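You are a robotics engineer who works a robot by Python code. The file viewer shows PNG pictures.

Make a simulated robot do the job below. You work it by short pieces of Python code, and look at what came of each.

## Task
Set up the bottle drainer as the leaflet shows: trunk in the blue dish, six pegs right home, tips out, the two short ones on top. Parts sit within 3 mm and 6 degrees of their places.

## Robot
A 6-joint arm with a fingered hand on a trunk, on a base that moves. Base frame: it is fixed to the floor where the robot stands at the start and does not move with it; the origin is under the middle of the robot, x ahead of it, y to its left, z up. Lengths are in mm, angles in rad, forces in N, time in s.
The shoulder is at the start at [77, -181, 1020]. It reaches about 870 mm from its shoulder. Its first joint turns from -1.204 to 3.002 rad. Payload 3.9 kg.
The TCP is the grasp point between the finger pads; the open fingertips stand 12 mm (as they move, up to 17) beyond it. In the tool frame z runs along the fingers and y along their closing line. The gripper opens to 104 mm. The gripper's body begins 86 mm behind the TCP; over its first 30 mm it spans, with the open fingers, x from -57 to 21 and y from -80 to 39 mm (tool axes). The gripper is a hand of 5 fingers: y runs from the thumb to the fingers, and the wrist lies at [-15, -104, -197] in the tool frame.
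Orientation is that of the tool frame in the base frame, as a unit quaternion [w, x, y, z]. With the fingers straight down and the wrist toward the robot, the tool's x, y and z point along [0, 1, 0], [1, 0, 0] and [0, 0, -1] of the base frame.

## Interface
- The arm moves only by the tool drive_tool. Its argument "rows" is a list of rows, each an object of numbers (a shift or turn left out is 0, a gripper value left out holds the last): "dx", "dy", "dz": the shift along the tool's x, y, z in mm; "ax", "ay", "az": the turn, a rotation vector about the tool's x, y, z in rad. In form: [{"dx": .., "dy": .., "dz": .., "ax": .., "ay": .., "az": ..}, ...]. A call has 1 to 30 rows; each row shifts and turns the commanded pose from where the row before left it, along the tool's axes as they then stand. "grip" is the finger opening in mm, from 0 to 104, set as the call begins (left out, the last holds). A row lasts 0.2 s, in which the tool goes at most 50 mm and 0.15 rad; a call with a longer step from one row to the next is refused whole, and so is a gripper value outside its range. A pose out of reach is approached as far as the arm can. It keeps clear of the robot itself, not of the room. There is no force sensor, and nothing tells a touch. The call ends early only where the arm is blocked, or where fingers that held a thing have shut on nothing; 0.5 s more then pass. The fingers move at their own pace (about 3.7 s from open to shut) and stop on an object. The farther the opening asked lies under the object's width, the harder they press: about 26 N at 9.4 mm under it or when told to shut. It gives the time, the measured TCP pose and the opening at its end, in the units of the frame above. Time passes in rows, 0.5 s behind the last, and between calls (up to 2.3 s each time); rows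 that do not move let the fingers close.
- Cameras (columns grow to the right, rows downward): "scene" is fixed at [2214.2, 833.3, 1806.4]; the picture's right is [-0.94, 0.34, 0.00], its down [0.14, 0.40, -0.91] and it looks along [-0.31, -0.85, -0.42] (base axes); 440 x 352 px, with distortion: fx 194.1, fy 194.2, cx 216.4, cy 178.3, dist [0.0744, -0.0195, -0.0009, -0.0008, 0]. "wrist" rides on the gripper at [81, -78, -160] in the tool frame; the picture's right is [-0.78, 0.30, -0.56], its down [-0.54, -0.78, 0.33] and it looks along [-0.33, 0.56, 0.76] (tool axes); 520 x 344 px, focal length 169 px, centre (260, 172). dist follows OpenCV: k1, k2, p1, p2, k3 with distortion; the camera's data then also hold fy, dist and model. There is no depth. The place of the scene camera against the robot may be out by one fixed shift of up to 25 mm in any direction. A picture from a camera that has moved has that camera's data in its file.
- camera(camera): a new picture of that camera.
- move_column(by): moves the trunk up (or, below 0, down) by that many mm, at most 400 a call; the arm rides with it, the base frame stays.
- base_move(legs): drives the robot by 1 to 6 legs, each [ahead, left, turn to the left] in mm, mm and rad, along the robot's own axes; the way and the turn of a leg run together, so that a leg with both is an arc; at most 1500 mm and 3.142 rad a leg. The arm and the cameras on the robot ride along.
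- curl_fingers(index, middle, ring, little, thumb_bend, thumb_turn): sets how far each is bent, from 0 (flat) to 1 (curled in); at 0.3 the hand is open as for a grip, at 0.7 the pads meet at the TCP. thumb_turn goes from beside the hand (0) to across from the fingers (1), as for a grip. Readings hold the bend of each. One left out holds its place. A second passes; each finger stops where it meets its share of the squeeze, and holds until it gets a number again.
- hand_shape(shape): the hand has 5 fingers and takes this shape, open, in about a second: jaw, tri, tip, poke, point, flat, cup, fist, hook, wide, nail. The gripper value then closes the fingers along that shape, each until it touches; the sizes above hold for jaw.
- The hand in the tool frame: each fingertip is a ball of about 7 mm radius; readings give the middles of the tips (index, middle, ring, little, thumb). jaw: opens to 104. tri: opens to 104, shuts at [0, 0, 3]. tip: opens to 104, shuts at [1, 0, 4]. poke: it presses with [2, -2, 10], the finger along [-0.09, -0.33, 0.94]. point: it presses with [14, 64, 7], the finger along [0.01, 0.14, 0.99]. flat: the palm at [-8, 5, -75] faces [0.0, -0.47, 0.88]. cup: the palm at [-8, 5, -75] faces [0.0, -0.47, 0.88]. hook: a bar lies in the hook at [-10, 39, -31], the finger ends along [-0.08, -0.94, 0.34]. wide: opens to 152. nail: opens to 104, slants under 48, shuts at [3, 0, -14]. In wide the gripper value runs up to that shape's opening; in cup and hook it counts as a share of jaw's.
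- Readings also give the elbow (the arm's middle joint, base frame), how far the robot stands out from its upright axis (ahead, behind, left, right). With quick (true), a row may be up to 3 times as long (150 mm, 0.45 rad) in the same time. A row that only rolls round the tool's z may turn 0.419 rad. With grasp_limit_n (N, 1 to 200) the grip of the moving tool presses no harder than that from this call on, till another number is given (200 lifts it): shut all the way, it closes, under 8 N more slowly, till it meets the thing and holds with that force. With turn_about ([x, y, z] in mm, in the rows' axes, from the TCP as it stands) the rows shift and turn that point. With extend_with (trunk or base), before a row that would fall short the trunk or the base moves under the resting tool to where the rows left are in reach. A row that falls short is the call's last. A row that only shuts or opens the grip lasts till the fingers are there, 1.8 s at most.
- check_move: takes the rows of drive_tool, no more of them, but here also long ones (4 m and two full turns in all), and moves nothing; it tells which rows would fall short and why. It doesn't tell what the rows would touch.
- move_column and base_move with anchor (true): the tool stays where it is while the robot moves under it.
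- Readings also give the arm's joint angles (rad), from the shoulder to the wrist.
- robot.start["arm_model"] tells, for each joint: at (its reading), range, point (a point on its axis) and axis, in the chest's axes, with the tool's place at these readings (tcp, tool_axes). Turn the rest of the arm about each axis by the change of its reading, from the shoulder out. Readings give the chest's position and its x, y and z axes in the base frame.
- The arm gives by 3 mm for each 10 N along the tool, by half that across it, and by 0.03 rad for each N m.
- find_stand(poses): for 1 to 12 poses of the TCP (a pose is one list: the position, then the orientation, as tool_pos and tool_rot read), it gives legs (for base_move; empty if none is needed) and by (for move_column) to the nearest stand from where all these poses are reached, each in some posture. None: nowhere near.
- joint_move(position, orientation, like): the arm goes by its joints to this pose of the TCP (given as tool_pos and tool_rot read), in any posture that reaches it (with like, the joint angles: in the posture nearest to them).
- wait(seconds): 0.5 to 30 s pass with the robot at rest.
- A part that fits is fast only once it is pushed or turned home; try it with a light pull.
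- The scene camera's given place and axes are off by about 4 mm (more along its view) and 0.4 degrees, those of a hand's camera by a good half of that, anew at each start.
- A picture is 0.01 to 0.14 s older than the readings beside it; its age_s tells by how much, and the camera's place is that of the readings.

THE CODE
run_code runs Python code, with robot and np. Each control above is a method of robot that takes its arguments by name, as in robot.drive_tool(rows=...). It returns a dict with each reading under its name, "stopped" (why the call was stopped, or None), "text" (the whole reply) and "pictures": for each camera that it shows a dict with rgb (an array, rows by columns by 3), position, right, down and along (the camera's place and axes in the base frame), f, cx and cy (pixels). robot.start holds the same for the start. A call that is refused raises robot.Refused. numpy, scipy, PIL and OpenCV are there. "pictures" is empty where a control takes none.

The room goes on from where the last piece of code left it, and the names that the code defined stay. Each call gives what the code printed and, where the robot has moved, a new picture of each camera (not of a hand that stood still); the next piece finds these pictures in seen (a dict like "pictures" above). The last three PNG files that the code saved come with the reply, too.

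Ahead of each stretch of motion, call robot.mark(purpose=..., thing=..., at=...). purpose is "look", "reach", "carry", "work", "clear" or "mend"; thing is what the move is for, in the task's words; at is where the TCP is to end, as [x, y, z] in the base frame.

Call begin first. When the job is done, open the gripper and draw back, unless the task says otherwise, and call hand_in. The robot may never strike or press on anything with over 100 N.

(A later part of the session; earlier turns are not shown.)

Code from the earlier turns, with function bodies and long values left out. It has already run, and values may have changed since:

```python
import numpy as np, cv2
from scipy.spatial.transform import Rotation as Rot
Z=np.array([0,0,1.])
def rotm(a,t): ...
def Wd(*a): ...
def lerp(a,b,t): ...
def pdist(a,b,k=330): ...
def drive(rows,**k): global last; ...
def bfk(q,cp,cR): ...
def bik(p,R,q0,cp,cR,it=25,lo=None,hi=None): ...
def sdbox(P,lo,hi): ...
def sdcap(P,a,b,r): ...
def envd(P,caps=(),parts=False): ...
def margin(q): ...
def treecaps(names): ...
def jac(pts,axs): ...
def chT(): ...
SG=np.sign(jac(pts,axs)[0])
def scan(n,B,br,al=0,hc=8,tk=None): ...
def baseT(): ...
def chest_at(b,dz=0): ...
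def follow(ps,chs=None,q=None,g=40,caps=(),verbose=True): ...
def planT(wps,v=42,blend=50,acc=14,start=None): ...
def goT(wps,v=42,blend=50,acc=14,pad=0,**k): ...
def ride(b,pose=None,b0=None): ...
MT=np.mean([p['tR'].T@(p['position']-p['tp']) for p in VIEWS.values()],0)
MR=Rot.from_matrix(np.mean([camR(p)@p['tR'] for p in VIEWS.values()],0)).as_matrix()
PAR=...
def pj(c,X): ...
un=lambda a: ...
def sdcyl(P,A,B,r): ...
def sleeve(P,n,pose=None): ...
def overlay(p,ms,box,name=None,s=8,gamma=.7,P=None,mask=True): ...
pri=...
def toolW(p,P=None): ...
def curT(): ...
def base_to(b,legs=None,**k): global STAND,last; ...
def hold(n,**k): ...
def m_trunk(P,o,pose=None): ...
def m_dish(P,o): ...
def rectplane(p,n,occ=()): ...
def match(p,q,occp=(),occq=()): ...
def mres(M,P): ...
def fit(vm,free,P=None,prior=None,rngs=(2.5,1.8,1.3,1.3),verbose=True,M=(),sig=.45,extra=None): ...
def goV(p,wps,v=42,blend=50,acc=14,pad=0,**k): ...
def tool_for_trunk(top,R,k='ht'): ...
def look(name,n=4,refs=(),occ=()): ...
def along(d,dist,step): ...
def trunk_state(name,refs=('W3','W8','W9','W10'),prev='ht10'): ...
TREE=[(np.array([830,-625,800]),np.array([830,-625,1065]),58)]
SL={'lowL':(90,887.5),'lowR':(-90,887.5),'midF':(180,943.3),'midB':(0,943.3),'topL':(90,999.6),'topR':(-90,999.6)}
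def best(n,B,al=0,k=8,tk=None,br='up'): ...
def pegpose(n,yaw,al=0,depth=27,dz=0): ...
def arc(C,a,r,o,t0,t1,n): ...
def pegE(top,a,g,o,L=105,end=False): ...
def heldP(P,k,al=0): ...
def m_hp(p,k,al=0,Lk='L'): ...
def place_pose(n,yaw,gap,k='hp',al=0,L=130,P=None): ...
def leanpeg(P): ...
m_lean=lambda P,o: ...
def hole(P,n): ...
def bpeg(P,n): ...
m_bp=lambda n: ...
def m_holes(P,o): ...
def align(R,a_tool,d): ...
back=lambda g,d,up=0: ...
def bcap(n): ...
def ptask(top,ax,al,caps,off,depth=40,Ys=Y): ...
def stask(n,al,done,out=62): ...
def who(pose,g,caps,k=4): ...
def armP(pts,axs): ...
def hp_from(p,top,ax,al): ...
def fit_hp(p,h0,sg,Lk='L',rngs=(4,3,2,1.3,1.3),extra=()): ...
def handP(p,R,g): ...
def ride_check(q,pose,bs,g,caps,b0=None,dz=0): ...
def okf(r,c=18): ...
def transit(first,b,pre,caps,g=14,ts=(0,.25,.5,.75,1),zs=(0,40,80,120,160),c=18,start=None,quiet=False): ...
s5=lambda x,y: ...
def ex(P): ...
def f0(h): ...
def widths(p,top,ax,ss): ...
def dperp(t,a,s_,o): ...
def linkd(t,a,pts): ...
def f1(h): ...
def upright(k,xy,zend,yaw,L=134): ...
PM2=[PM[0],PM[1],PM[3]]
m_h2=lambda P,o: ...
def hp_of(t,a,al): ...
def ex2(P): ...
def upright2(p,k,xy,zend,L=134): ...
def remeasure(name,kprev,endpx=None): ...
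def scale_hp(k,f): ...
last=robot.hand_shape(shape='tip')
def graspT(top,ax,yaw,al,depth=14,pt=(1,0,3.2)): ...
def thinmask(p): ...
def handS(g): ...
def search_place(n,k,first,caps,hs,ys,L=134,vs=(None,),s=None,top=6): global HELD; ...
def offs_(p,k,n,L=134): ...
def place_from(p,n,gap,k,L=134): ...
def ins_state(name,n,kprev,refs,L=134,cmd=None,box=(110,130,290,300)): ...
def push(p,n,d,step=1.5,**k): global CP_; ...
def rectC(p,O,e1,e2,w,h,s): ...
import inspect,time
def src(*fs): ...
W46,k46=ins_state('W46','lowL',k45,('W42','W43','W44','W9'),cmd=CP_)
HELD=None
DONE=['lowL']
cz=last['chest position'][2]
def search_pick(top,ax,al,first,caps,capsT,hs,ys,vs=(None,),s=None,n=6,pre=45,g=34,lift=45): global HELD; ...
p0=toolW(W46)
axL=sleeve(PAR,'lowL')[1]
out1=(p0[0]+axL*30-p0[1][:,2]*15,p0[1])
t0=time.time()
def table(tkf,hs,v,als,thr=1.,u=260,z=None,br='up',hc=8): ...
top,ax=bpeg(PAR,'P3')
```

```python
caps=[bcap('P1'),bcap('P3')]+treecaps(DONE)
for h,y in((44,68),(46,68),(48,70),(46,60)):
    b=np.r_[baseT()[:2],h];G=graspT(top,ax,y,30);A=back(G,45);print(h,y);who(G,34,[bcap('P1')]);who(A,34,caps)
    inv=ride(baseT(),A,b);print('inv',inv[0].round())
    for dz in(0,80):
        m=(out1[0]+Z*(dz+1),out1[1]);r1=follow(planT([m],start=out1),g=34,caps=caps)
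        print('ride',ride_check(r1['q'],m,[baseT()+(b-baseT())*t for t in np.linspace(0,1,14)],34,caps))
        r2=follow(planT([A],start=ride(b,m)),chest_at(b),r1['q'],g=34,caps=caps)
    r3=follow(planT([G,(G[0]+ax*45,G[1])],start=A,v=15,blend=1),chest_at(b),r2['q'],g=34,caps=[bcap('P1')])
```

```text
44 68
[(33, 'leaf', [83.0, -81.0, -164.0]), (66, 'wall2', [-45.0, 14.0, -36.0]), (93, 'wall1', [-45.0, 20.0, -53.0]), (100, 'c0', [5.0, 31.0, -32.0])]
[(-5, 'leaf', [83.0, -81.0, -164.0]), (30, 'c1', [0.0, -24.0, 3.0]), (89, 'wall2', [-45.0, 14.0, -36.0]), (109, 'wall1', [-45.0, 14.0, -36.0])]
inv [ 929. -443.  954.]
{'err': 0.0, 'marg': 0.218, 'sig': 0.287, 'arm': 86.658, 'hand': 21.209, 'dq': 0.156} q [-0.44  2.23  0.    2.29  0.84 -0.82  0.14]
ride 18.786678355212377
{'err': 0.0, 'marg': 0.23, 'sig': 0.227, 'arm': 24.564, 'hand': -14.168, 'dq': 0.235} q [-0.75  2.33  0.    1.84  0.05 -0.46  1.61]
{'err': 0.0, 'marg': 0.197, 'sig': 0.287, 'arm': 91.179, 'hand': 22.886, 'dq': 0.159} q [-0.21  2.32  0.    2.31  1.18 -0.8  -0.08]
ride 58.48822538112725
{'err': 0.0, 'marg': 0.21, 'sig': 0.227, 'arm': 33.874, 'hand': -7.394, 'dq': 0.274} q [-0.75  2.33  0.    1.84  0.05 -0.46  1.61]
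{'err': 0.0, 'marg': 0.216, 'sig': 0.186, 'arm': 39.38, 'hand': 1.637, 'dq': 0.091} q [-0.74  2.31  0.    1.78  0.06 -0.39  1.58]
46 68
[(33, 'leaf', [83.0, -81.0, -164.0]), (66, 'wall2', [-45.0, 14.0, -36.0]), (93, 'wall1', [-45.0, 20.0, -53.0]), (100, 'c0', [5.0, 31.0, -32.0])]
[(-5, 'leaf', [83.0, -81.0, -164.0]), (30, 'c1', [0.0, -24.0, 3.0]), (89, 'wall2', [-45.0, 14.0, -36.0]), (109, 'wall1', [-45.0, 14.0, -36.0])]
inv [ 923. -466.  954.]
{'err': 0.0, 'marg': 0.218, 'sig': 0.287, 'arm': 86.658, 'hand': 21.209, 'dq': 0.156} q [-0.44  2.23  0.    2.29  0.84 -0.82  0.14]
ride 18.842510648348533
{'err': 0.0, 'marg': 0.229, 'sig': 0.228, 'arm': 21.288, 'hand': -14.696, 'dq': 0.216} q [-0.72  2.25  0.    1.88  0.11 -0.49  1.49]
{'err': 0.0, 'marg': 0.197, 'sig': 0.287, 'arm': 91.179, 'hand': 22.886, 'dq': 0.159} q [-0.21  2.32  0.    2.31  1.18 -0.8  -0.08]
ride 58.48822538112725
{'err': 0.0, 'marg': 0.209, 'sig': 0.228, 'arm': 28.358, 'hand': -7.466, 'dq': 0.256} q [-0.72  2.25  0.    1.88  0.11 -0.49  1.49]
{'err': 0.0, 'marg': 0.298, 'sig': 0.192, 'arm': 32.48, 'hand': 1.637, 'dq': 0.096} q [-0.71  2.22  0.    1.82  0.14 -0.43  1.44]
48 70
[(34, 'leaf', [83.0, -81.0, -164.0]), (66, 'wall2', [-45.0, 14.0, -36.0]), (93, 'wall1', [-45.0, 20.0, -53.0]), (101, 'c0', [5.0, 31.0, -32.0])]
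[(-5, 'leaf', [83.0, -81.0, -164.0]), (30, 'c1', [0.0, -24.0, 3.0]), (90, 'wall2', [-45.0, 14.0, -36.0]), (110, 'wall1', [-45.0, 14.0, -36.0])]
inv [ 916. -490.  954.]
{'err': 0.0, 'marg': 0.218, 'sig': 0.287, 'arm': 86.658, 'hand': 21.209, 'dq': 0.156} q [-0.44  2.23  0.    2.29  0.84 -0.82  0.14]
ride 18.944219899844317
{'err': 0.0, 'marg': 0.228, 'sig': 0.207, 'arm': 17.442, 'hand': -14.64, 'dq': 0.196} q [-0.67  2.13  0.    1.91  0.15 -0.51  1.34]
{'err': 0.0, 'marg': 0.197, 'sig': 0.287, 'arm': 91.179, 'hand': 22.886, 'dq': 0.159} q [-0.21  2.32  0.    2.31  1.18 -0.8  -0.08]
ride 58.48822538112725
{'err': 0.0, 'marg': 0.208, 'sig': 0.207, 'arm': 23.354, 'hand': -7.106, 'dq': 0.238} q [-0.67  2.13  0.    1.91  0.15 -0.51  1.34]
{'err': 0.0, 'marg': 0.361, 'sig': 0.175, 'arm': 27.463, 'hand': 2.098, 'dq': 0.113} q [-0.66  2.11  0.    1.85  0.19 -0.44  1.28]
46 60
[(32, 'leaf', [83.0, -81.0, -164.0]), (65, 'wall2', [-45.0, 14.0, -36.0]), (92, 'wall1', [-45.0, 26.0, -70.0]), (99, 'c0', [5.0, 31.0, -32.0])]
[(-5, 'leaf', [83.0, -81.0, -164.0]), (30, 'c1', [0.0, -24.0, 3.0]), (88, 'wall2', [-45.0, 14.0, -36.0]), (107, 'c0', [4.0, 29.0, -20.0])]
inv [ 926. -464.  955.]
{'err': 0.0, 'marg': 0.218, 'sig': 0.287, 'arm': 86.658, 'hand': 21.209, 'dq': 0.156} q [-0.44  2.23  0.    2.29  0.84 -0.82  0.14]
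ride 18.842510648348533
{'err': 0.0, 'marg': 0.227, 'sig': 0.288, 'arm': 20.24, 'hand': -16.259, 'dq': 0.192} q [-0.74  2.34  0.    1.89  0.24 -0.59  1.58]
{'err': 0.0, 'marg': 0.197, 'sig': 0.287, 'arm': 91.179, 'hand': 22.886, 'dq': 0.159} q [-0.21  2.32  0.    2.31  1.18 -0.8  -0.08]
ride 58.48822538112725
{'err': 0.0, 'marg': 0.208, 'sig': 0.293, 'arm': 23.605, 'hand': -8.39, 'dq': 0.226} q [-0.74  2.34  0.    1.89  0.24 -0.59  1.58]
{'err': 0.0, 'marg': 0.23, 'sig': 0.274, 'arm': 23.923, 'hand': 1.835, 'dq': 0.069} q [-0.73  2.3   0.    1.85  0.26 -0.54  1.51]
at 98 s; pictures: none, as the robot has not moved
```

```python
def search_pick(top,ax,al,first,caps,capsT,hs,ys,vs=(None,),s=None,n=6,pre=lambda G,ax:back(G,40),g=34,lift=40):
    global HELD;HELD=None;res=[]
    for v in vs:
      for h in hs:
        b=np.r_[baseT()[:2],h] if v is None else np.array([260,v,h],float)
        Ys,S,Q=scan('x',[tuple(b)+(last['chest position'][2],)],'up',tk=ptask(top,ax,al,caps,ax*lift,14,np.array(ys)))
        for y,s_,q in zip(Ys,S[0],Q[0]):
            if s_<1.: continue
            G=graspT(top,ax,y,al);A=pre(G,ax)
            r=follow(planT([A,G,(G[0]+ax*lift,G[1])],start=G,v=15,blend=1),chest_at(b),q,g=g,caps=caps,verbose=False)
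            if not okf(r,14): continue
            o=transit(first,b,[A],caps+capsT,g=g,start=s,quiet=True,ts=(0,.3,.6,.9),zs=(0,50,100,150),c=14)
            if not o: continue
            res.append((o[0][0]-25*min(r['sig'],.25)-.15*min(r['hand'],r['arm'],o[0][5],35)+abs(h-baseT()[2])*.15,b,y,o[0],r))
    res.sort(key=lambda x:x[0])
    for c,b,y,o,r in res[:n]: print(round(c,1),b.round(),y,o[:7],{k:round(float(r[k]),2) for k in('marg','sig','arm','hand')},r['q'].round(2))
    return res
for al in (0,10,20):
    print(al);RS=search_pick(top,ax,al,[(out1[0]+axL*5,out1[1])],[bcap('P1')]+treecaps(DONE),[bcap('P3')],range(44,60,3),range(10,81,10),s=out1,n=3)
print(30);RS=search_pick(top,ax,30,[(out1[0]+axL*5,out1[1])],[bcap('P1')]+treecaps(DONE),[bcap('P3')],range(66,76,3),range(-50,-19,10),s=out1,n=3)
for v in(-297,-380): table(lambda al:stask('lowR',al,DONE,90),list(range(-20,50,2)),v,(0,10,15))
```

```text
0
13.3 [ 258. -297.   44.] 20 (20, 0.3, 50, 65, 22, 25, np.float64(0.27)) {'marg': 0.15, 'sig': 0.26, 'arm': 51.35, 'hand': 49.87} [-0.74  2.4   0.    1.78  0.69 -0.43  2.05]
13.8 [ 258. -297.   47.] 20 (20, 0.3, 50, 62, 23, 25, np.float64(0.29)) {'marg': 0.26, 'sig': 0.27, 'arm': 46.59, 'hand': 49.87} [-0.69  2.29  0.    1.82  0.71 -0.51  1.95]
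14.1 [ 258. -297.   47.] 30 (19, 0.3, 50, 63, 23, 25, np.float64(0.23)) {'marg': 0.32, 'sig': 0.2, 'arm': 58.3, 'hand': 44.54} [-0.68  2.23  0.    1.8   0.67 -0.39  1.78]
10
11.4 [ 258. -297.   47.] 40 (17, 0.9, 50, 60, 22, 25, np.float64(0.26)) {'marg': 0.28, 'sig': 0.23, 'arm': 51.91, 'hand': 49.72} [-0.69  2.27  0.    1.81  0.61 -0.43  1.64]
11.4 [ 258. -297.   44.] 40 (17, 0.3, 50, 66, 23, 25, np.float64(0.24)) {'marg': 0.16, 'sig': 0.21, 'arm': 58.56, 'hand': 49.72} [-0.75  2.39  0.    1.76  0.56 -0.36  1.76]
11.6 [ 258. -297.   50.] 40 (17, 0.9, 50, 59, 23, 25, np.float64(0.26)) {'marg': 0.4, 'sig': 0.24, 'arm': 45.39, 'hand': 49.72} [-0.62  2.14  0.    1.85  0.66 -0.52  1.5 ]
20
8.7 [ 258. -297.   44.] 50 (15, 0.3, 50, 60, 22, 24, np.float64(0.27)) {'marg': 0.14, 'sig': 0.24, 'arm': 46.54, 'hand': 28.06} [-0.76  2.4   0.    1.78  0.41 -0.42  1.68]
9.9 [ 258. -297.   47.] 40 (16, 0.3, 50, 59, 23, 24, np.float64(0.29)) {'marg': 0.16, 'sig': 0.33, 'arm': 32.03, 'hand': 35.71} [-0.73  2.37  0.    1.85  0.59 -0.59  1.67]
10.1 [ 258. -297.   47.] 60 (14, 0.6, 50, 57, 23, 25, np.float64(0.2)) {'marg': 0.33, 'sig': 0.16, 'arm': 48.09, 'hand': 25.24} [-0.69  2.21  0.    1.8   0.38 -0.36  1.41]
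30
23.4 [ 258. -297.   66.] -20 (26, 0.3, 100, 45, 22, 20, np.float64(0.29)) {'marg': 0.17, 'sig': 0.34, 'arm': 42.14, 'hand': 42.95} [-0.77  2.31  0.    1.65  1.52 -1.3   1.87]
23.9 [ 258. -297.   66.] -30 (27, 0.3, 100, 45, 22, 23, np.float64(0.29)) {'marg': 0.11, 'sig': 0.32, 'arm': 60.96, 'hand': 35.34} [-0.84  2.39  0.    1.52  1.73 -1.31  1.88]
24.4 [ 258. -297.   69.] -20 (26, 0.3, 100, 40, 22, 16, np.float64(0.29)) {'marg': 0.3, 'sig': 0.3, 'arm': 42.22, 'hand': 42.95} [-0.69  2.17  0.    1.68  1.42 -1.4   1.87]
v -297 al 0 -120:h22(1.1) -110:h16(1.5) -100:h14(1.8) -90:h12(1.9) -80:h10(1.9) -70:h8(1.8) -60:h8(1.5) -50:h8(1.2) -10:h2(1.5) 0:h4(1.1)
v -297 al 10 -100:h22(1.1) -90:h16(1.5) -80:h14(1.8) -70:h12(1.8) -60:h10(1.8) -50:h8(1.7) -40:h8(1.4) -30:h8(1.2) 0:h2(1.2)
v -297 al 15 -90:h20(1.2) -80:h14(1.6) -70:h12(1.9) -60:h12(1.8) -50:h8(1.7) -40:h8(1.5) -30:h8(1.2)
v -380 al 0 -150:h30(1.1) -140:h26(1.5) -130:h24(1.8) -120:h20(2.1) -110:h18(2.2) -100:h16(2.2) -90:h14(2.1) -80:h12(1.9) -70:h10(1.6) -60:h12(1.4) -50:h10(1.1) -10:h2(1.3) 0:h2(1.1)
v -380 al 10 -130:h28(1.2) -120:h26(1.5) -110:h22(1.9) -100:h20(2.1) -90:h18(2.2) -80:h16(2.1) -70:h14(2.0) -60:h12(1.7) -50:h12(1.5) -40:h12(1.3) -30:h10(1.0)
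v -380 al 15 -120:h28(1.2) -110:h24(1.7) -100:h22(1.9) -90:h20(2.1) -80:h18(2.1) -70:h16(2.1) -60:h14(1.9) -50:h14(1.7) -40:h12(1.5) -30:h12(1.2) -20:h10(1.1)
at 98 s; pictures: none, as the robot has not moved
```

```python
RS=search_pick(top,ax,20,[(out1[0]+axL*5,out1[1])],[bcap('P1')]+treecaps(DONE),[bcap('P3')],[47],[48],s=out1,n=3)
c_,b,yaw,o,r=RS[0];AL_next=20
robot.mark(purpose='clear',thing='long peg',at=Wd(*out1[0]).tolist())
drive(along(p0[1].T@axL,6,3)+[{'dx':0.}]*2,grip=34,grasp_limit_n=8)
W47=look('W47',4,('W42','W43','W44','W9'),occ=TREE)
def m_in(n,L=134):
    def f(P,o):
        m,a=sleeve(P,n);h=P['in'+n];e1=un(np.cross(Z,a));e2=np.cross(a,e1);a2=un(a+e1*h[1]+e2*h[2]);c=m-a*15
        return pegE(c+a2*(15+L-h[0]),a2,P['pg'],o,L-34,False)
    return f
def chk_in(p,n,L=134,box=(110,130,290,300)):
    thinmask(p);PAR['in'+n]=np.array([29.5,0,0]);pri['in'+n]=[6,.08,.08];ms=[m_in(n,L),m_trunk,m_dish];pri['tp']=[3,3,.3];pri['tr']=.01
    fit([(p,ms)],['in'+n,'tp','tr'],rngs=(3,2,1.3,1.3));overlay(p,ms,box,'a.png',6,.6)
chk_in(W47,'lowL')
```

```text
10.1 [ 258. -297.   47.] 48 (16, 0.3, 50, 59, 23, 23, np.float64(0.29)) {'marg': 0.24, 'sig': 0.27, 'arm': 38.33, 'hand': 29.2} [-0.71  2.3   0.    1.83  0.49 -0.51  1.57]
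t 99.1 stop None uvz [ 829.8 -520.8  957.2] gap 34.8 q [-0.506, 2.096, 0.0, 2.26, 0.738, -0.855, 0.091] cz 1199.5
e_W47 [1.2476, 0.5065, 1.2617, -0.0012, 0.0014, -0.0003] +- [0.06  0.085 0.082 0.    0.    0.   ]
edges 0 med px 0 patches 110 0.4550117629501393
inlowL [29.1959, -0.0041, -0.033] +- [1.154 0.018 0.004]
tp [829.5866, -625.039, 1059.0126] +- [0.397 0.311 0.18 ]
tr [-0.003, -0.0042, -0.0105] +- [0.002 0.002 0.002]
edges 371 med px 0.17760955857657842 patches 0 0
at 99 s; pictures: scene, wrist, a.png
```

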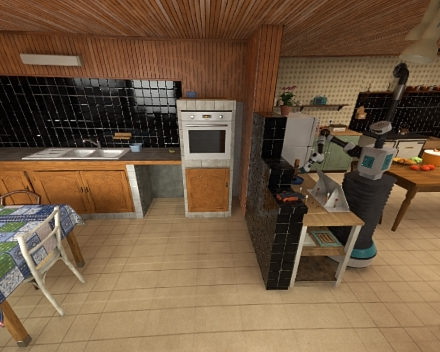

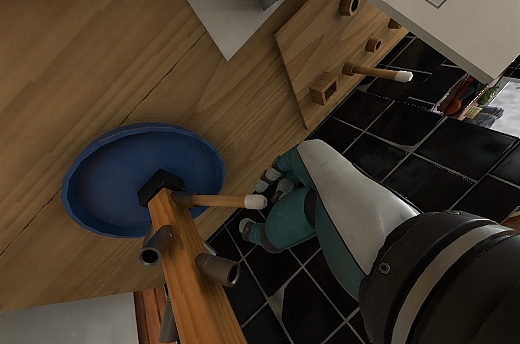

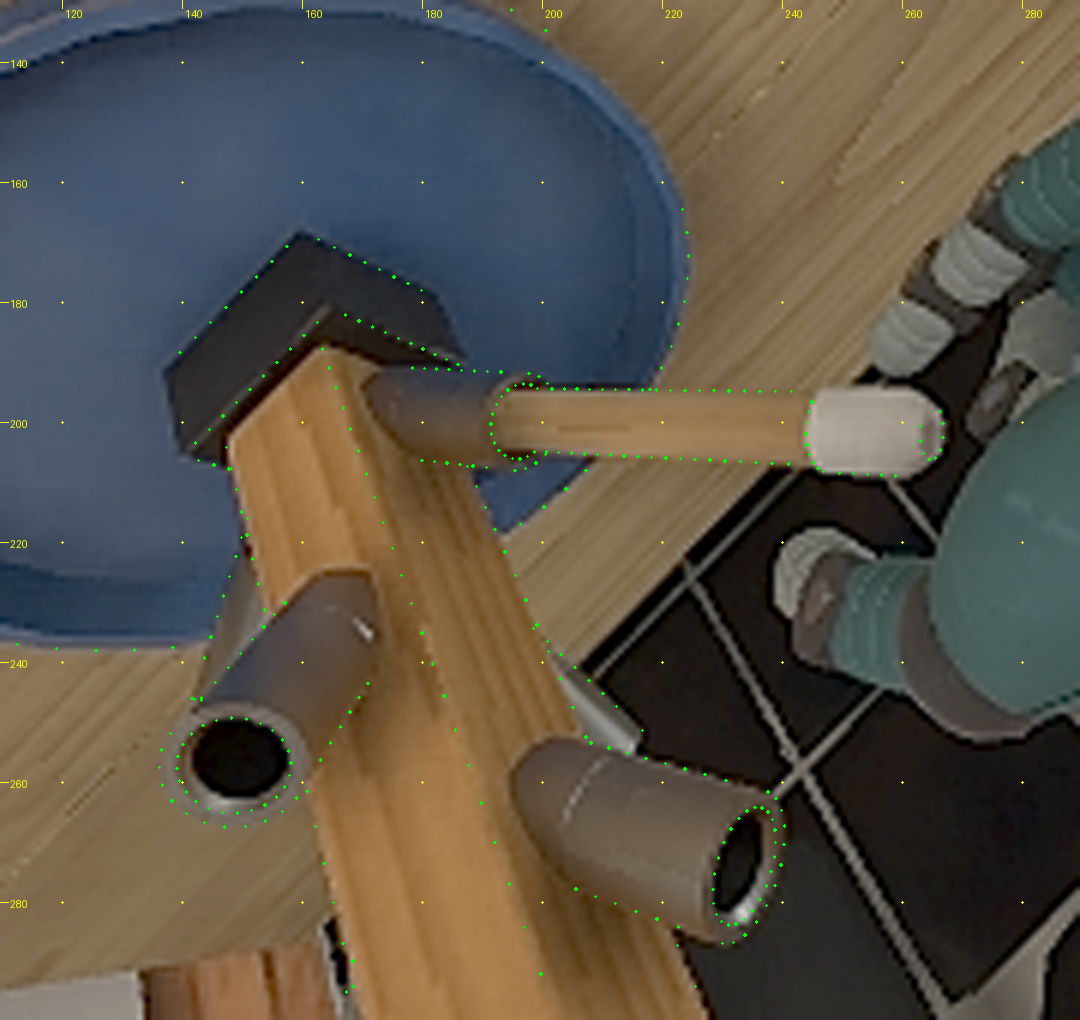

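```python
AL=20;G=graspT(top,ax,yaw,AL);A=back(G,40)
goV(W47,[out1]+o[7][1:],blend=25)
robot.mark(purpose='reach',thing='long peg',at=Wd(*G[0]).tolist())
base_to(b)
caps=[bcap('P1'),bcap('P3')]+treecaps(DONE)
r=follow(planT([A]),g=34,caps=caps)
assert okf(r,14)
goT([A],v=36,acc=10)
W48=look('W48',6,('W37','W38','W23','W24','W20'),occ=[bcap('P1'),bcap('P2'),bcap('P3')])
thinmask(W48)
print(PAR['bm'],PAR['lP3'])
fit([(W48,PM2)],['bm','lP1','lP3'],rngs=(3,2,1.3,1.3))
overlay(W48,PM2,(120,60,330,260),'a.png',5,.6)
```

```text
t 101.0 stop None uvz [ 856.4 -485.6 1031.2] gap 35.1 q [-0.361, 2.313, 0.0, 2.211, 0.958, -0.716, 0.41] cz 1199.5
t 102.8 stop None uvz [ 877.  -208.4 1030.4] gap 35.1 q [-0.36, 2.313, 0.0, 2.215, 0.96, -0.716, 0.41] cz 1199.0
base [ 259.6 -300.4   47.5]
{'err': 0.0, 'marg': 0.249, 'sig': 0.299, 'arm': 39.444, 'hand': 22.12, 'dq': 0.174} q [-0.71  2.32  0.    1.87  0.47 -0.55  1.62]
t 105.5 stop None uvz [ 946.7 -177.4  955.3] gap 35.1 q [-0.698, 2.316, 0.0, 1.885, 0.485, -0.565, 1.606] cz 1198.9
e_W48 [-0.0601, -1.0893, 0.3029, 0.0003, 0.0003, -0.0026] +- [0.272 0.506 0.208 0.001 0.002 0.001]
edges 0 med px 0 patches 14 0.4638105081563821
[-1.692 -6.538 -0.017] [-0.079 -0.013]
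bm [-1.4911, -6.5606, -0.0141] +- [0.085 0.093 0.001]
lP1 [0.0097, 0.0028] +- [0.002 0.002]
lP3 [-0.0727, -0.0089] +- [0.002 0.002]
edges 200 med px 0.16611753391949452 patches 0 0
at 106 s; pictures: scene, wrist, a.png
```

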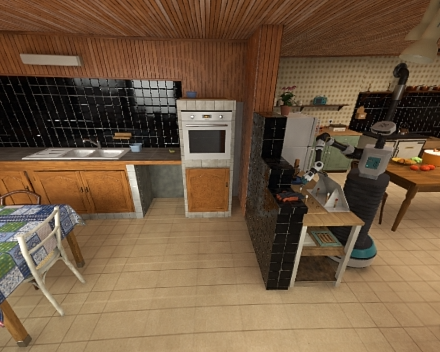

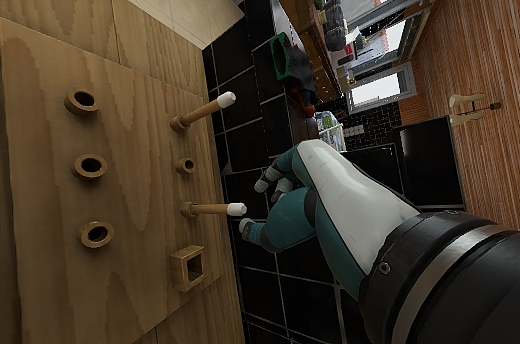

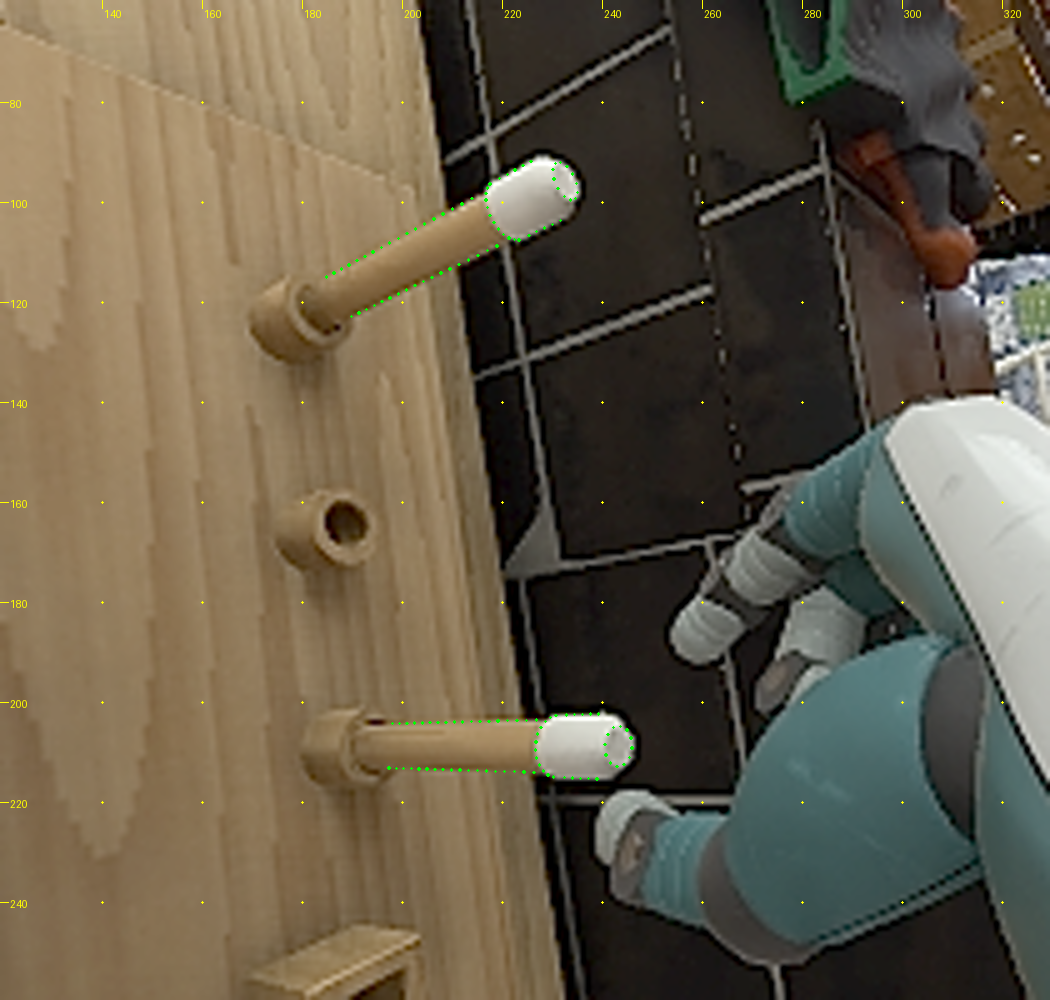

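```python
top,ax=bpeg(PAR,'P3');print(top,ax);G=graspT(top,ax,yaw,AL)
goV(W48,[G],v=16,acc=6)
W49=look('W49',6,('W48','W37','W38','W23','W24'),occ=[bcap('P1'),bcap('P2'),bcap('P3')]);thinmask(W49)
fit([(W48,PM2),(W49,PM2)],['bm','lP1','lP3','e_W49'],M=W49['M'],rngs=(3,2,1.3,1.3))
top,ax=bpeg(PAR,'P3');print(top,hp_from(W49,top,ax,AL))
overlay(W49,PM2,(150,120,330,260),'a.png',6,.6)
```

```text
[ 959.005 -185.305  927.971] [-0.073 -0.009  0.997]
t 107.0 stop None uvz [ 959.1 -184.2  915.9] gap 35.1 q [-0.82, 2.318, 0.0, 1.78, 0.358, -0.501, 1.733] cz 1198.9
e_W49 [0.7326, -0.3196, 0.9469, -0.0005, -0.0008, -0.0001] +- [0.255 0.594 0.229 0.001 0.002 0.001]
edges 0 med px 0 patches 8 0.6803638161655485
bm [-1.456, -6.5207, -0.014] +- [0.071 0.077 0.001]
lP1 [0.0084, 0.0017] +- [0.002 0.002]
lP3 [-0.0735, -0.0094] +- [0.002 0.001]
e_W49 [0.8858, -0.737, 1.1165, 0.0001, 0.0003, 0.0007] +- [0.119 0.091 0.12  0.    0.001 0.   ]
edges 394 med px 0.16373706619075362 patches 8 0.6568933902690404
[ 958.957 -185.322  927.963] [ 1.136 -0.315 14.249 -0.003  0.003]
at 107 s; pictures: scene, wrist, a.png
```

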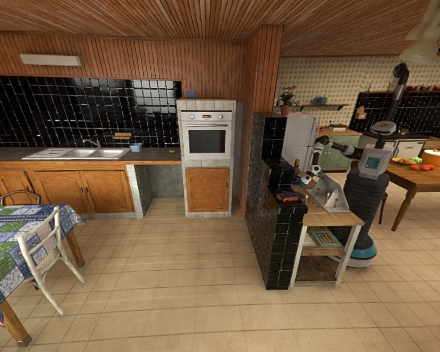

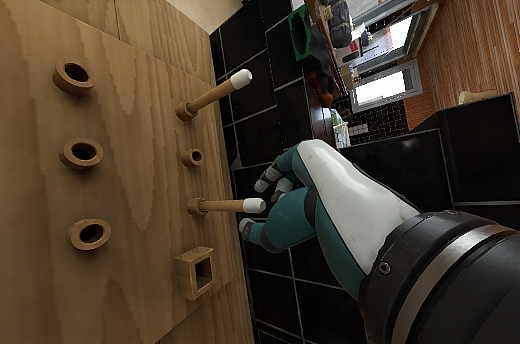

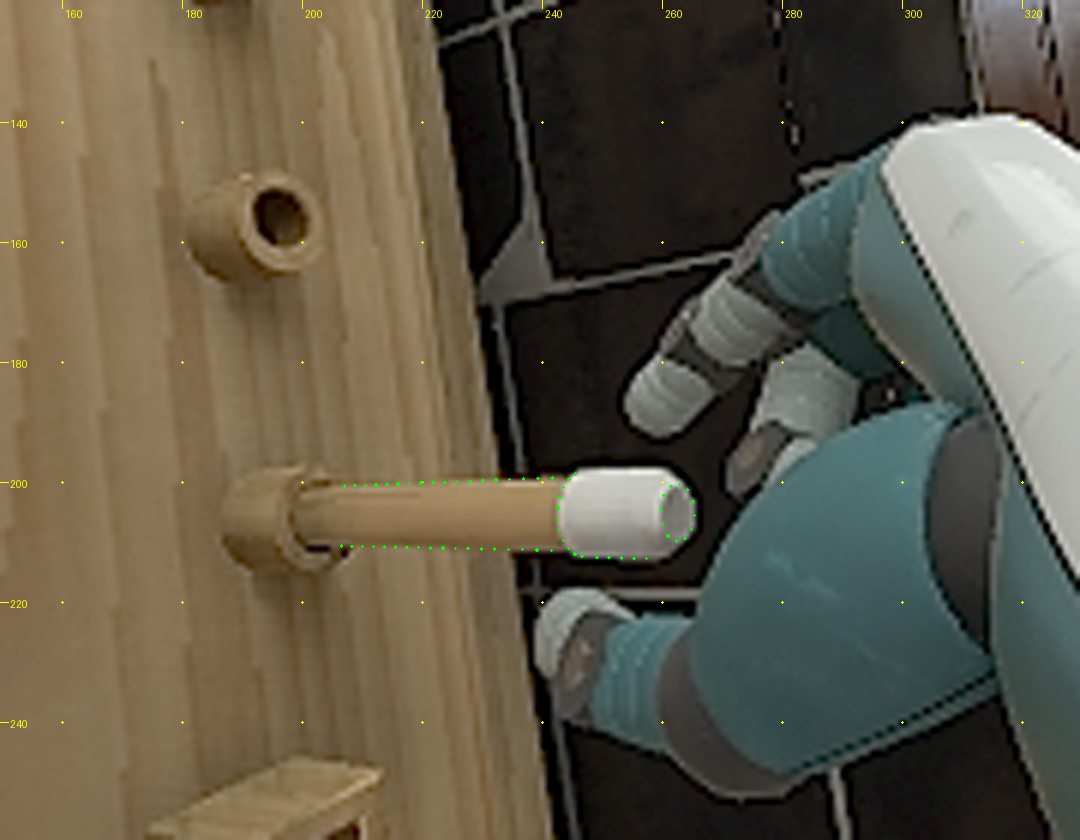

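```python
hold(1,grip=0,grasp_limit_n=8)
OCB=[bcap('P1'),bcap('P2'),bcap('P3')]
W50=look('W50',6,('W49','W48','W37','W38'),occ=OCB)
k50=fit_hp(W50,hp_from(W50,top,ax,AL),[2,3,.3,.03,.03],Lk=105)
overlay(W50,[m_hp(W50,k50,AL,105)],(150,120,330,260),'a.png',6,.6);print(last['fingertips'])
p0=toolW(W50);up1=(p0[0]+un(ax+Z)*36,p0[1])
HELD=heldP(PAR,k50,AL)+(134,);who(up1,14,[bcap('P1')])
t0=time.time()
RS=search_place('lowR',k50,[(up1[0]+[8,0,12],up1[1])],[bcap('P1')]+[c for i,c in enumerate(treecaps(DONE)) if i!=2],range(8,17,4),range(-70,-29,10),s=up1);print(time.time()-t0)
```

```text
t 108.7 stop None uvz [ 959.1 -184.2  916.1] gap 13.0 q [-0.82, 2.318, 0.0, 1.78, 0.358, -0.503, 1.733] cz 1198.9
e_W50 [0.9067, -0.7921, 0.912, 0.0002, -0.0003, 0.001] +- [0.233 0.368 0.184 0.001 0.002 0.001]
edges 0 med px 0 patches 12 0.44826114732938654
hpW50 [1.5119, -0.7698, 14.301, 0.0097, -0.0079] +- [0.362 0.285 0.292 0.016 0.01 ]
edges 53 med px 0.15727397889599157 patches 0 0
[[0.8, 10.6, 4.4], [-8.6, -2.8, -52.3], [-25.3, -6.9, -61.1], [-36.4, -7.2, -65.4], [-0.1, -15.7, 1.2]]
Traceback (most recent call last):
  File "code92", line 7, in <module>
    HELD=heldP(PAR,k50,AL)+(134,);who(up1,14,[bcap('P1')])
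                                  ~~~^^^^^^^^^^^^^^^^^^^^^
  File "code47", line 4, in who
    print(sorted([(round(float((d-r).min())),n,S[(d-r).argmin(),:3].round().tolist()) for n,d in D.items()])[:k])
                                               ~^^^^^^^^^^^^^^^^^^^
IndexError: index 49 is out of bounds for axis 0 with size 44
at 109 s; pictures: scene, wrist, a.png
```

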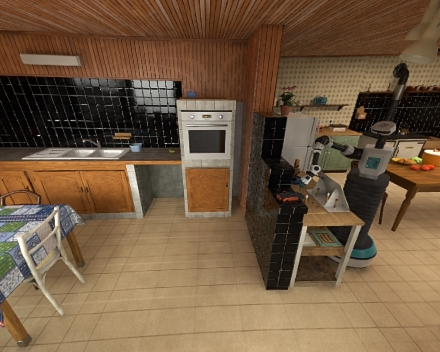

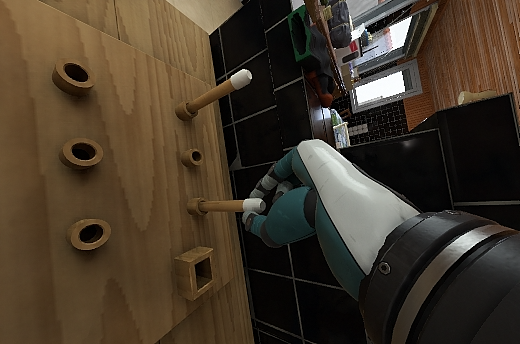

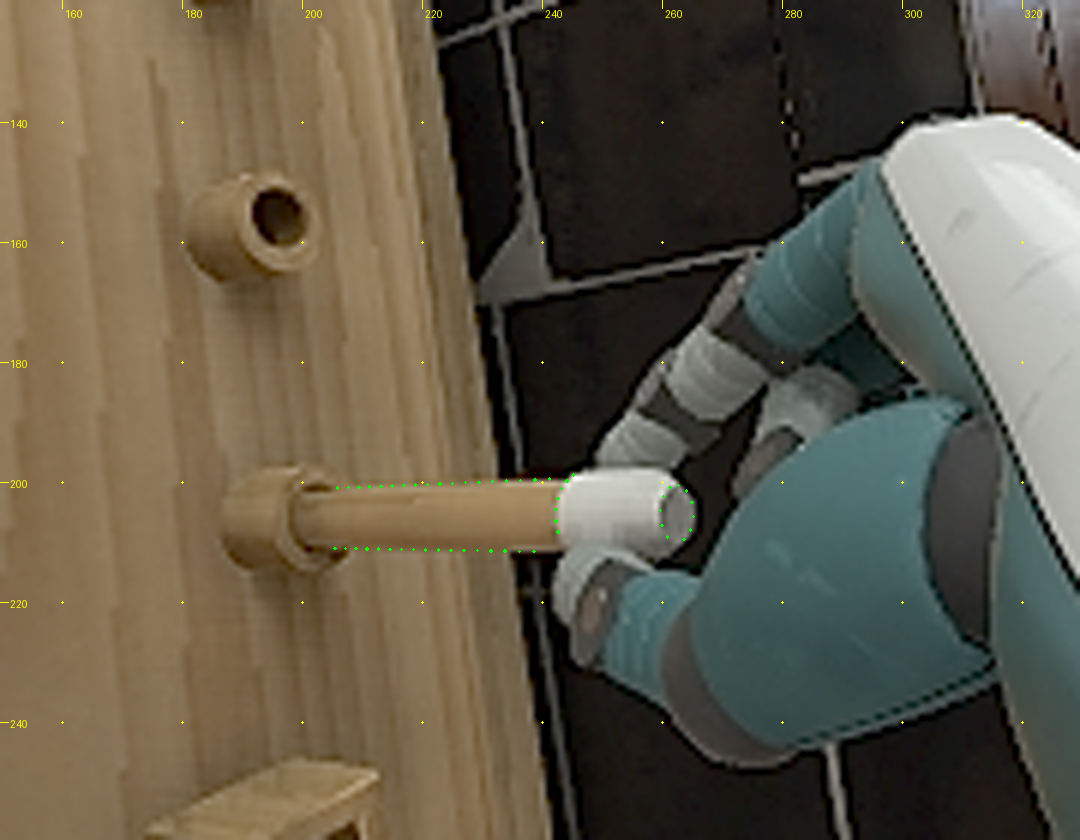

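```python
def who(pose,g,caps,k=4):
    H,r=handP(pose[0][None],pose[1][None],g);D=envd(H[0],caps,True);S=(H[0]-pose[0])@pose[1]
    print(sorted([(round(float((d-r).min())),n,S[(d-r).argmin(),:3].round().tolist()) for n,d in D.items()])[:k])
who(up1,14,[bcap('P1')])
robot.mark(purpose='carry',thing='long peg',at=Wd(*place_pose('lowR',-50,-29,k50,AL,134)[0]).tolist())
up2=(up1[0]+[4,0,12],up1[1])
goV(W50,[up1,up2],v=12,acc=4,grip=0)
W51=look('W51',6,('W49','W48','W37','W38'),occ=OCB)
k51=fit_hp(W51,PAR[k50],[.5,.5,.5,.05,.05])
overlay(W51,[m_hp(W51,k51,AL)],(150,120,330,260),'a.png',6,.6);print(last['fingertips'])
t0=time.time();s=curT()
capsP=[bcap('P1')]+[c for i,c in enumerate(treecaps(DONE)) if i!=2]
RS=search_place('lowR',k51,[(s[0]+[0,0,5],s[1])],capsP,range(8,17,4),range(-70,-29,10),s=s);print(time.time()-t0)
```

```text
[(40, 'table', [41.0, -2.0, 109.0]), (43, 'leaf', [83.0, -81.0, -164.0]), (57, 'wall2', [-45.0, 14.0, -36.0]), (93, 'wall1', [5.0, 26.0, -32.0])]
t 110.4 stop None uvz [ 961.6 -184.   962.2] gap 13.0 q [-0.682, 2.302, 0.0, 1.843, 0.557, -0.518, 1.517] cz 1198.9
e_W51 [0.4871, -0.5757, 2.5441, 0.0005, 0.0002, -0.0007] +- [0.291 0.299 0.151 0.001 0.002 0.001]
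edges 0 med px 0 patches 19 0.5923254095251214
hpW51 [1.3725, -0.9846, 14.5529, -0.0075, -0.019] +- [0.332 0.257 0.339 0.004 0.004]
edges 67 med px 0.14078528865377035 patches 0 0
[[0.8, 10.6, 4.4], [-7.8, -1.9, -58.7], [-24.5, -5.3, -65.2], [-37.4, -5.4, -68.8], [-0.1, -15.7, 1.2]]
6.511106014251709
at 110 s; pictures: scene, wrist, a.png
```

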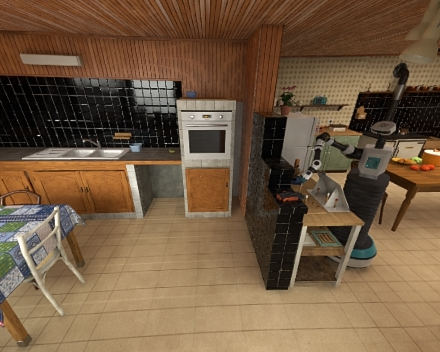

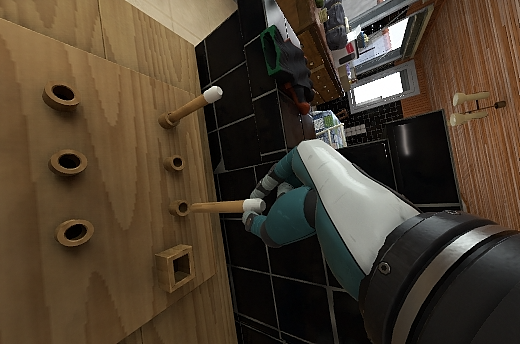

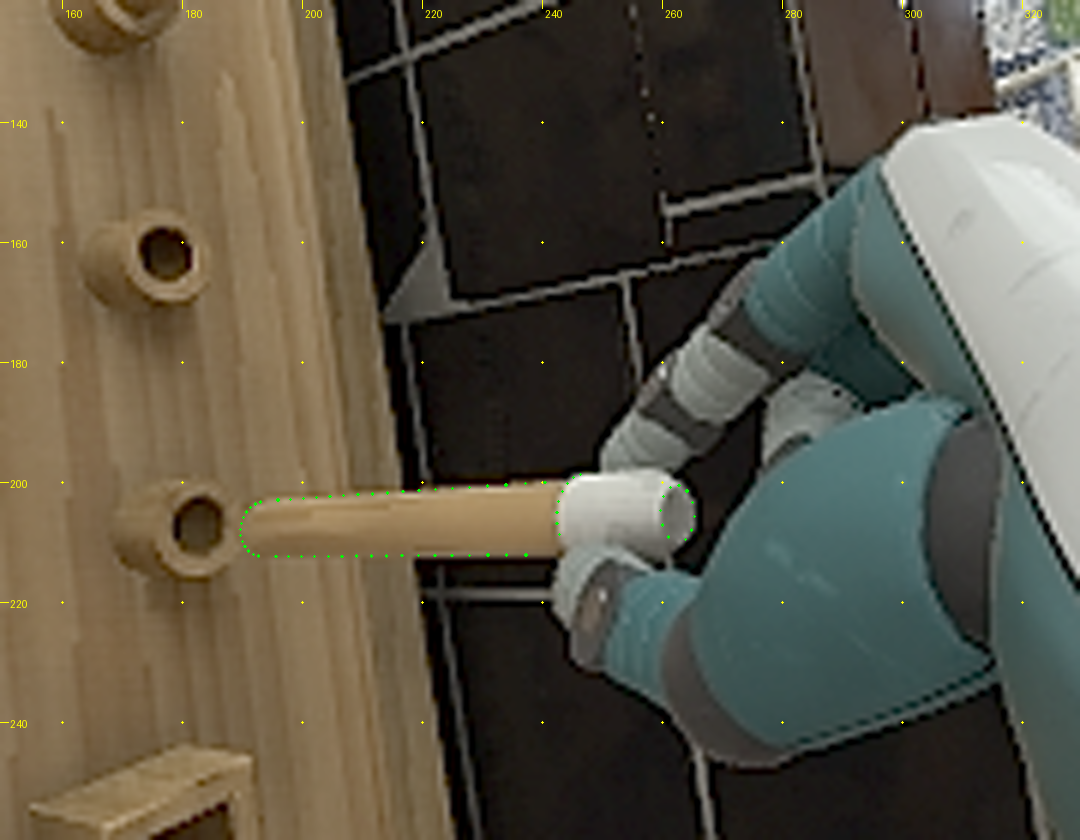

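```python
seen_=set();src(pdist,lerp,sdcap,sdcyl,sdbox)
envd0=envd
def envd(P,caps=(),parts=False):
    d=envd0(P,caps,True);d['fridge']=sdbox(P,(440,-1700,0),(1100,-968,1500));d['board']=sdbox(P,(815,-310,780),(1010,15,822))
    a=np.hypot(P[...,0]-830,P[...,1]+625)-110;b=P[...,2]-817;d['dish']=np.hypot(np.maximum(a,0),np.maximum(b,0))+np.minimum(np.maximum(a,b),0)
    return d if parts else np.min(list(d.values()),0)
RV=lambda w:Rot.from_rotvec(w).as_matrix()
def bez(p0,R0_,p1,R1_,c,w,n):
    W=Rot.from_matrix(R1_@R0_.transpose(0,2,1)).as_rotvec()
    return [(p0*(1-t)+p1*t+4*t*(1-t)*c,RV(W*t+4*t*(1-t)*w)@R0_) for t in np.linspace(0,1,n+1)[1:]]
def route(s,A,b,caps,g=14,cl=32,N=160,its=16,q0=None,b0=None,ch0=None,x0=None,dz=0,seed=0,sgn=None,verbose=True):
    rg=np.random.default_rng(seed);q0=np.array(last['joint angles'] if q0 is None else q0,float)
    b0=baseT() if b0 is None else np.array(b0,float);ch0=ch0 or chT();b=np.array(b,float);mv=np.abs(b-b0).max()>.5
    def rd(bb,p,R): Rz=rotm(Z,np.radians(bb[2]-b0[2]));return np.r_[bb[:2],0]+(p-np.r_[b0[:2],0])@Rz.T,Rz@R
    Rz=rotm(Z,np.radians(b0[2]-b[2]));inv=(np.r_[b0[:2],0]+Rz@(A[0]-np.r_[b[:2],0]),Rz@A[1]);ch1=rd(b,*ch0)
    def clr(p,R,pts,axs): P,r=armP(pts,axs);H,rh=handP(p,R,g);return np.minimum((envd(P,caps)-r).min(1),(envd(H,caps)-rh).min(1))
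    def hc(x): H,rh=handP(x[0][None],x[1][None],g);return (envd(H,caps)-rh).min()
    c0,c1=hc(s),hc(A);W=Rot.from_matrix(inv[1]@s[1].T).as_rotvec()
    def build(X,n):
        K=len(X);t=lambda a:np.broadcast_to(a,(K,)+a.shape)
        if not mv: return [],None,bez(t(s[0]),t(s[1]),t(A[0]),t(A[1]),X[:,12:15],X[:,15:18]/250,2*n)
        m=((s[0]+inv[0])/2+X[:,:3],RV(W/2+X[:,3:6]/250)@s[1]);m2=rd(b,*m)
        return bez(t(s[0]),t(s[1]),*m,X[:,6:9],X[:,9:12]/250,n),m,bez(*m2,t(A[0]),t(A[1]),X[:,12:15],X[:,15:18]/250,n)
    def cost(X):
        K=len(X);P1,m,P2=build(X,9);q=np.tile(q0,(K,1));C=np.zeros(K);pen=np.zeros(K);pr=(s[0][None],s[1][None])
        for Pp,ch in((P1,ch0),(P2,ch1)):
            if Pp is P2 and mv:
                for t in np.linspace(0,1,12)[1:]:
                    bb=b0+(b-b0)*t;_,_,pts,axs=bfk(q,*rd(bb,*ch0));pr=rd(bb,*m);pen+=np.maximum(0,cl+10-clr(*pr,pts,axs))
            for p,R in Pp:
                q2,e,pts,axs=bik(p,R,q,*ch,it=6);need=np.minimum(cl,np.minimum(c0-1+.3*np.linalg.norm(p-s[0],axis=1),c1-1+.3*np.linalg.norm(p-A[0],axis=1)))
                pen+=np.maximum(0,need-clr(p,R,pts,axs))+300*np.maximum(0,.14-margin(q2))+300*np.maximum(0,.15-jac(pts,axs)*(sgn or SG))+500*np.maximum(e-.003,0)
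                an=np.arccos(np.clip(((R*pr[1]).sum((1,2))-1)/2,-1,1));C+=np.hypot(np.linalg.norm(p-pr[0],axis=1),300*an)+40*np.abs(q2-q).max(1);q=q2;pr=(p,R)
        return C+12*pen,pen,q
    mu=np.zeros(18) if x0 is None else np.r_[x0,np.zeros(18-len(x0))];sd=np.r_[[70.]*3,[60.]*3,[25.]*12];bx,bc=mu,1e18
    if not mv: sd[12:]=50
    for it in range(its):
        X=mu+sd*rg.standard_normal((N,18));X[0]=bx;X[1]=mu;C,pen,q=cost(X);o=np.argsort(C);bx,bc=X[o[0]],C[o[0]];E=X[o[:N//8]];sd=.4*sd+.6*np.sqrt(((E-mu)**2).mean(0));mu=E.mean(0)
    P1,m,P2=build(bx[None],12);f=lambda Pp:[(p[0],R[0]) for p,R in Pp];P1,P2=f(P1),f(P2);R_={'w1':P1,'w2':P2,'b':b,'cost':bc,'pen':pen[o[0]],'q':q[o[0]],'x':bx}
    if verbose:
        print('cost',round(bc),'pen',round(pen[o[0]],1),'ride at',P1[-1][0].round() if mv else None);qq=q0;st_=s
        if mv: p1=planT(P1,blend=0,start=s);r=follow(p1,ch0,q0,g,caps);qq=r['q'];st_=rd(b,*P1[-1]);print(len(p1),'rows')
        p2=planT(P2,blend=0,start=st_);follow(p2,ch1,qq,g,caps);print(len(p2),'rows')
    return R_
HELD=heldP(PAR,k51,AL)+(134,)
capsP=[bcap('P1')]+treecaps(DONE)
t0=time.time();RT={}
for y,h in((-45,10),(-60,13)):
    A=place_pose('lowR',y,30,k51,AL,134);who(A,14,capsP)
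    RT[y]=route(s,A,np.r_[baseT()[:2],h],capsP,x0=[0,0,230]);print(time.time()-t0)
    H_=HELD;HELD=None;follow(planT([place_pose('lowR',y,-42,k51,AL,134)],start=A,v=15),chest_at(RT[y]['b']),RT[y]['q'],g=34,caps=capsP);HELD=H_
```

```text
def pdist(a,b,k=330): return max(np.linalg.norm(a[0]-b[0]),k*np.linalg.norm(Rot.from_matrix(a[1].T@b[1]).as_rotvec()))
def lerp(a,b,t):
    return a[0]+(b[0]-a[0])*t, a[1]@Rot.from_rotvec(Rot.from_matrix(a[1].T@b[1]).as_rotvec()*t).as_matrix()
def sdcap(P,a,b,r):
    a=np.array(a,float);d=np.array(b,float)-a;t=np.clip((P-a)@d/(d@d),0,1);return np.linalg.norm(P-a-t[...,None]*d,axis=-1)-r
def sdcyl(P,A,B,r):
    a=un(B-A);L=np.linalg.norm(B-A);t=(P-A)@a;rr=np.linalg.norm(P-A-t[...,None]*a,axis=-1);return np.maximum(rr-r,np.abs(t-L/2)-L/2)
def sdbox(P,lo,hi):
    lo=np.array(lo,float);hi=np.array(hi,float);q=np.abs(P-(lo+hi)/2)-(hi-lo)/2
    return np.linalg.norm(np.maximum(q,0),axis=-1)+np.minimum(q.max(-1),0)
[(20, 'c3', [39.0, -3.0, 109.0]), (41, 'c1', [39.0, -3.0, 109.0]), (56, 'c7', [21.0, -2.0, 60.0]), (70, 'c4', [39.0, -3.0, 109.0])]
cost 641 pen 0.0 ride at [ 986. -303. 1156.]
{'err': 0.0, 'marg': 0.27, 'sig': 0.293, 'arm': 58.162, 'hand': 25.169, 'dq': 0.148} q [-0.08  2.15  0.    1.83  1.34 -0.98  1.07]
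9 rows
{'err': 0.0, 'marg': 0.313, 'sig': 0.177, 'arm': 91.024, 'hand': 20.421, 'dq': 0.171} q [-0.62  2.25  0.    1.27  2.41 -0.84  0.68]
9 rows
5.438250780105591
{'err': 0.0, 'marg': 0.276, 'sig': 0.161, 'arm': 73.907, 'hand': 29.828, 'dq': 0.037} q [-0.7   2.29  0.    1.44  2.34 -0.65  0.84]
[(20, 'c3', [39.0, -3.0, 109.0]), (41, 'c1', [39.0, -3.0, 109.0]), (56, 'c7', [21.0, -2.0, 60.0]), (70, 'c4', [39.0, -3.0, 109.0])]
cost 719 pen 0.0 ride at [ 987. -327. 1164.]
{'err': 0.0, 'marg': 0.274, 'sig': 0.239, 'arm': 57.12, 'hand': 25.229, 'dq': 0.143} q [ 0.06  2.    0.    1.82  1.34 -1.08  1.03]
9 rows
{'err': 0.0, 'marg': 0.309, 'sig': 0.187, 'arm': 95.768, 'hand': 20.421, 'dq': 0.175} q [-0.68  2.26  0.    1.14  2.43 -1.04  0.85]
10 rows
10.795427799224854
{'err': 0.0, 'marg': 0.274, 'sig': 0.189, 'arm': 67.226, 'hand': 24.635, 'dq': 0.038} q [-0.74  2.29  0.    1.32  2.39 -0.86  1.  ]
at 110 s; pictures: none, as the robot has not moved
```

```python
def rayclear(n,y,k,gap=10,L=134):
    P_=place_pose(n,y,gap,k,AL,L);c=P_[0]+P_[1]@(MT+PAR['mt']);m,a=sleeve(PAR,n);d=c-m;j=1+list(SL).index(n)
    return round(min(sdcap(m+d*np.linspace(0,1,40)[:,None],*cp).min() for i,cp in enumerate(treecaps(DONE)) if i!=j))
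print([(y,rayclear('lowR',y,k51)) for y in range(-70,-20,5)])
yaw=-50;A=place_pose('lowR',yaw,30,k51,AL,134)
R_=route(s,A,np.r_[baseT()[:2],11],capsP,x0=RT[-45]['x'],cl=36)
assert R_['pen']<3 and rayclear('lowR',yaw,k51)>10
goT(R_['w1'],blend=0,v=38,acc=10)
base_to(R_['b'])
B14=place_pose('lowR',yaw,14,k51,AL,134)
r=follow(planT(R_['w2'][1:],blend=8),g=14,caps=capsP);assert okf(r,15)
goT(R_['w2'][1:]+[B14],blend=8,v=34,acc=8)
REFD=('W42','W43','W44','W47','W9','W10','W19','W8')
W52=look('W52',6,REFD,occ=TREE);k52=fit_hp(W52,PAR[k51],[.5,.5,.5,.05,.05])
ms=[m_hp(W52,k52,AL),m_trunk,m_dish];overlay(W52,ms,(90,110,290,300),'a.png',6,.6);offs_(W52,k52,'lowR')
```

```text
[(-70, 24), (-65, 24), (-60, 24), (-55, 22), (-50, 19), (-45, 15), (-40, 12), (-35, 10), (-30, 10), (-25, 11)]
cost 671 pen 0.0 ride at [ 984. -289. 1158.]
{'err': 0.0, 'marg': 0.277, 'sig': 0.292, 'arm': 57.588, 'hand': 25.44, 'dq': 0.131} q [-0.07  2.12  0.    1.89  1.23 -0.98  1.21]
9 rows
{'err': 0.0, 'marg': 0.313, 'sig': 0.182, 'arm': 93.249, 'hand': 20.421, 'dq': 0.181} q [-0.63  2.25  0.    1.24  2.41 -0.91  0.75]
10 rows
t 113.0 stop None uvz [ 982.4 -291.4 1160.2] gap 12.9 q [-0.044, 2.121, 0.0, 1.901, 1.223, -1.0, 1.206] cz 1198.5
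t 114.9 stop None uvz [ 845.4 -720.7 1160. ] gap 12.9 q [-0.044, 2.122, 0.0, 1.902, 1.223, -0.998, 1.21] cz 1198.5
base [ 256.4 -297.5   11.3]
{'err': 0.0, 'marg': 0.307, 'sig': 0.183, 'arm': 93.271, 'hand': 20.421, 'dq': 0.183} q [-0.64  2.26  0.    1.23  2.42 -0.91  0.74]
t 118.7 stop None uvz [ 829.3 -759.4  992.9] gap 12.9 q [-0.627, 2.258, 0.0, 1.292, 2.375, -0.873, 0.796] cz 1199.1
e_W52 [-0.2077, 2.3759, -0.2095, 0.001, 0.0026, -0.0006] +- [0.299 0.264 0.302 0.001 0.001 0.001]
edges 0 med px 0 patches 37 0.4762445051257237
hpW52 [1.2732, -1.0636, 14.6629, -0.0363, -0.0137] +- [0.328 0.244 0.344 0.004 0.003]
edges 68 med px 0.09382792671005068 patches 0 0
lowR gap 13.54 lateral [-2.853 -0.188 -0.193] angle deg [-1.307  1.088  0.888]
at 119 s; pictures: scene, wrist, a.png
```

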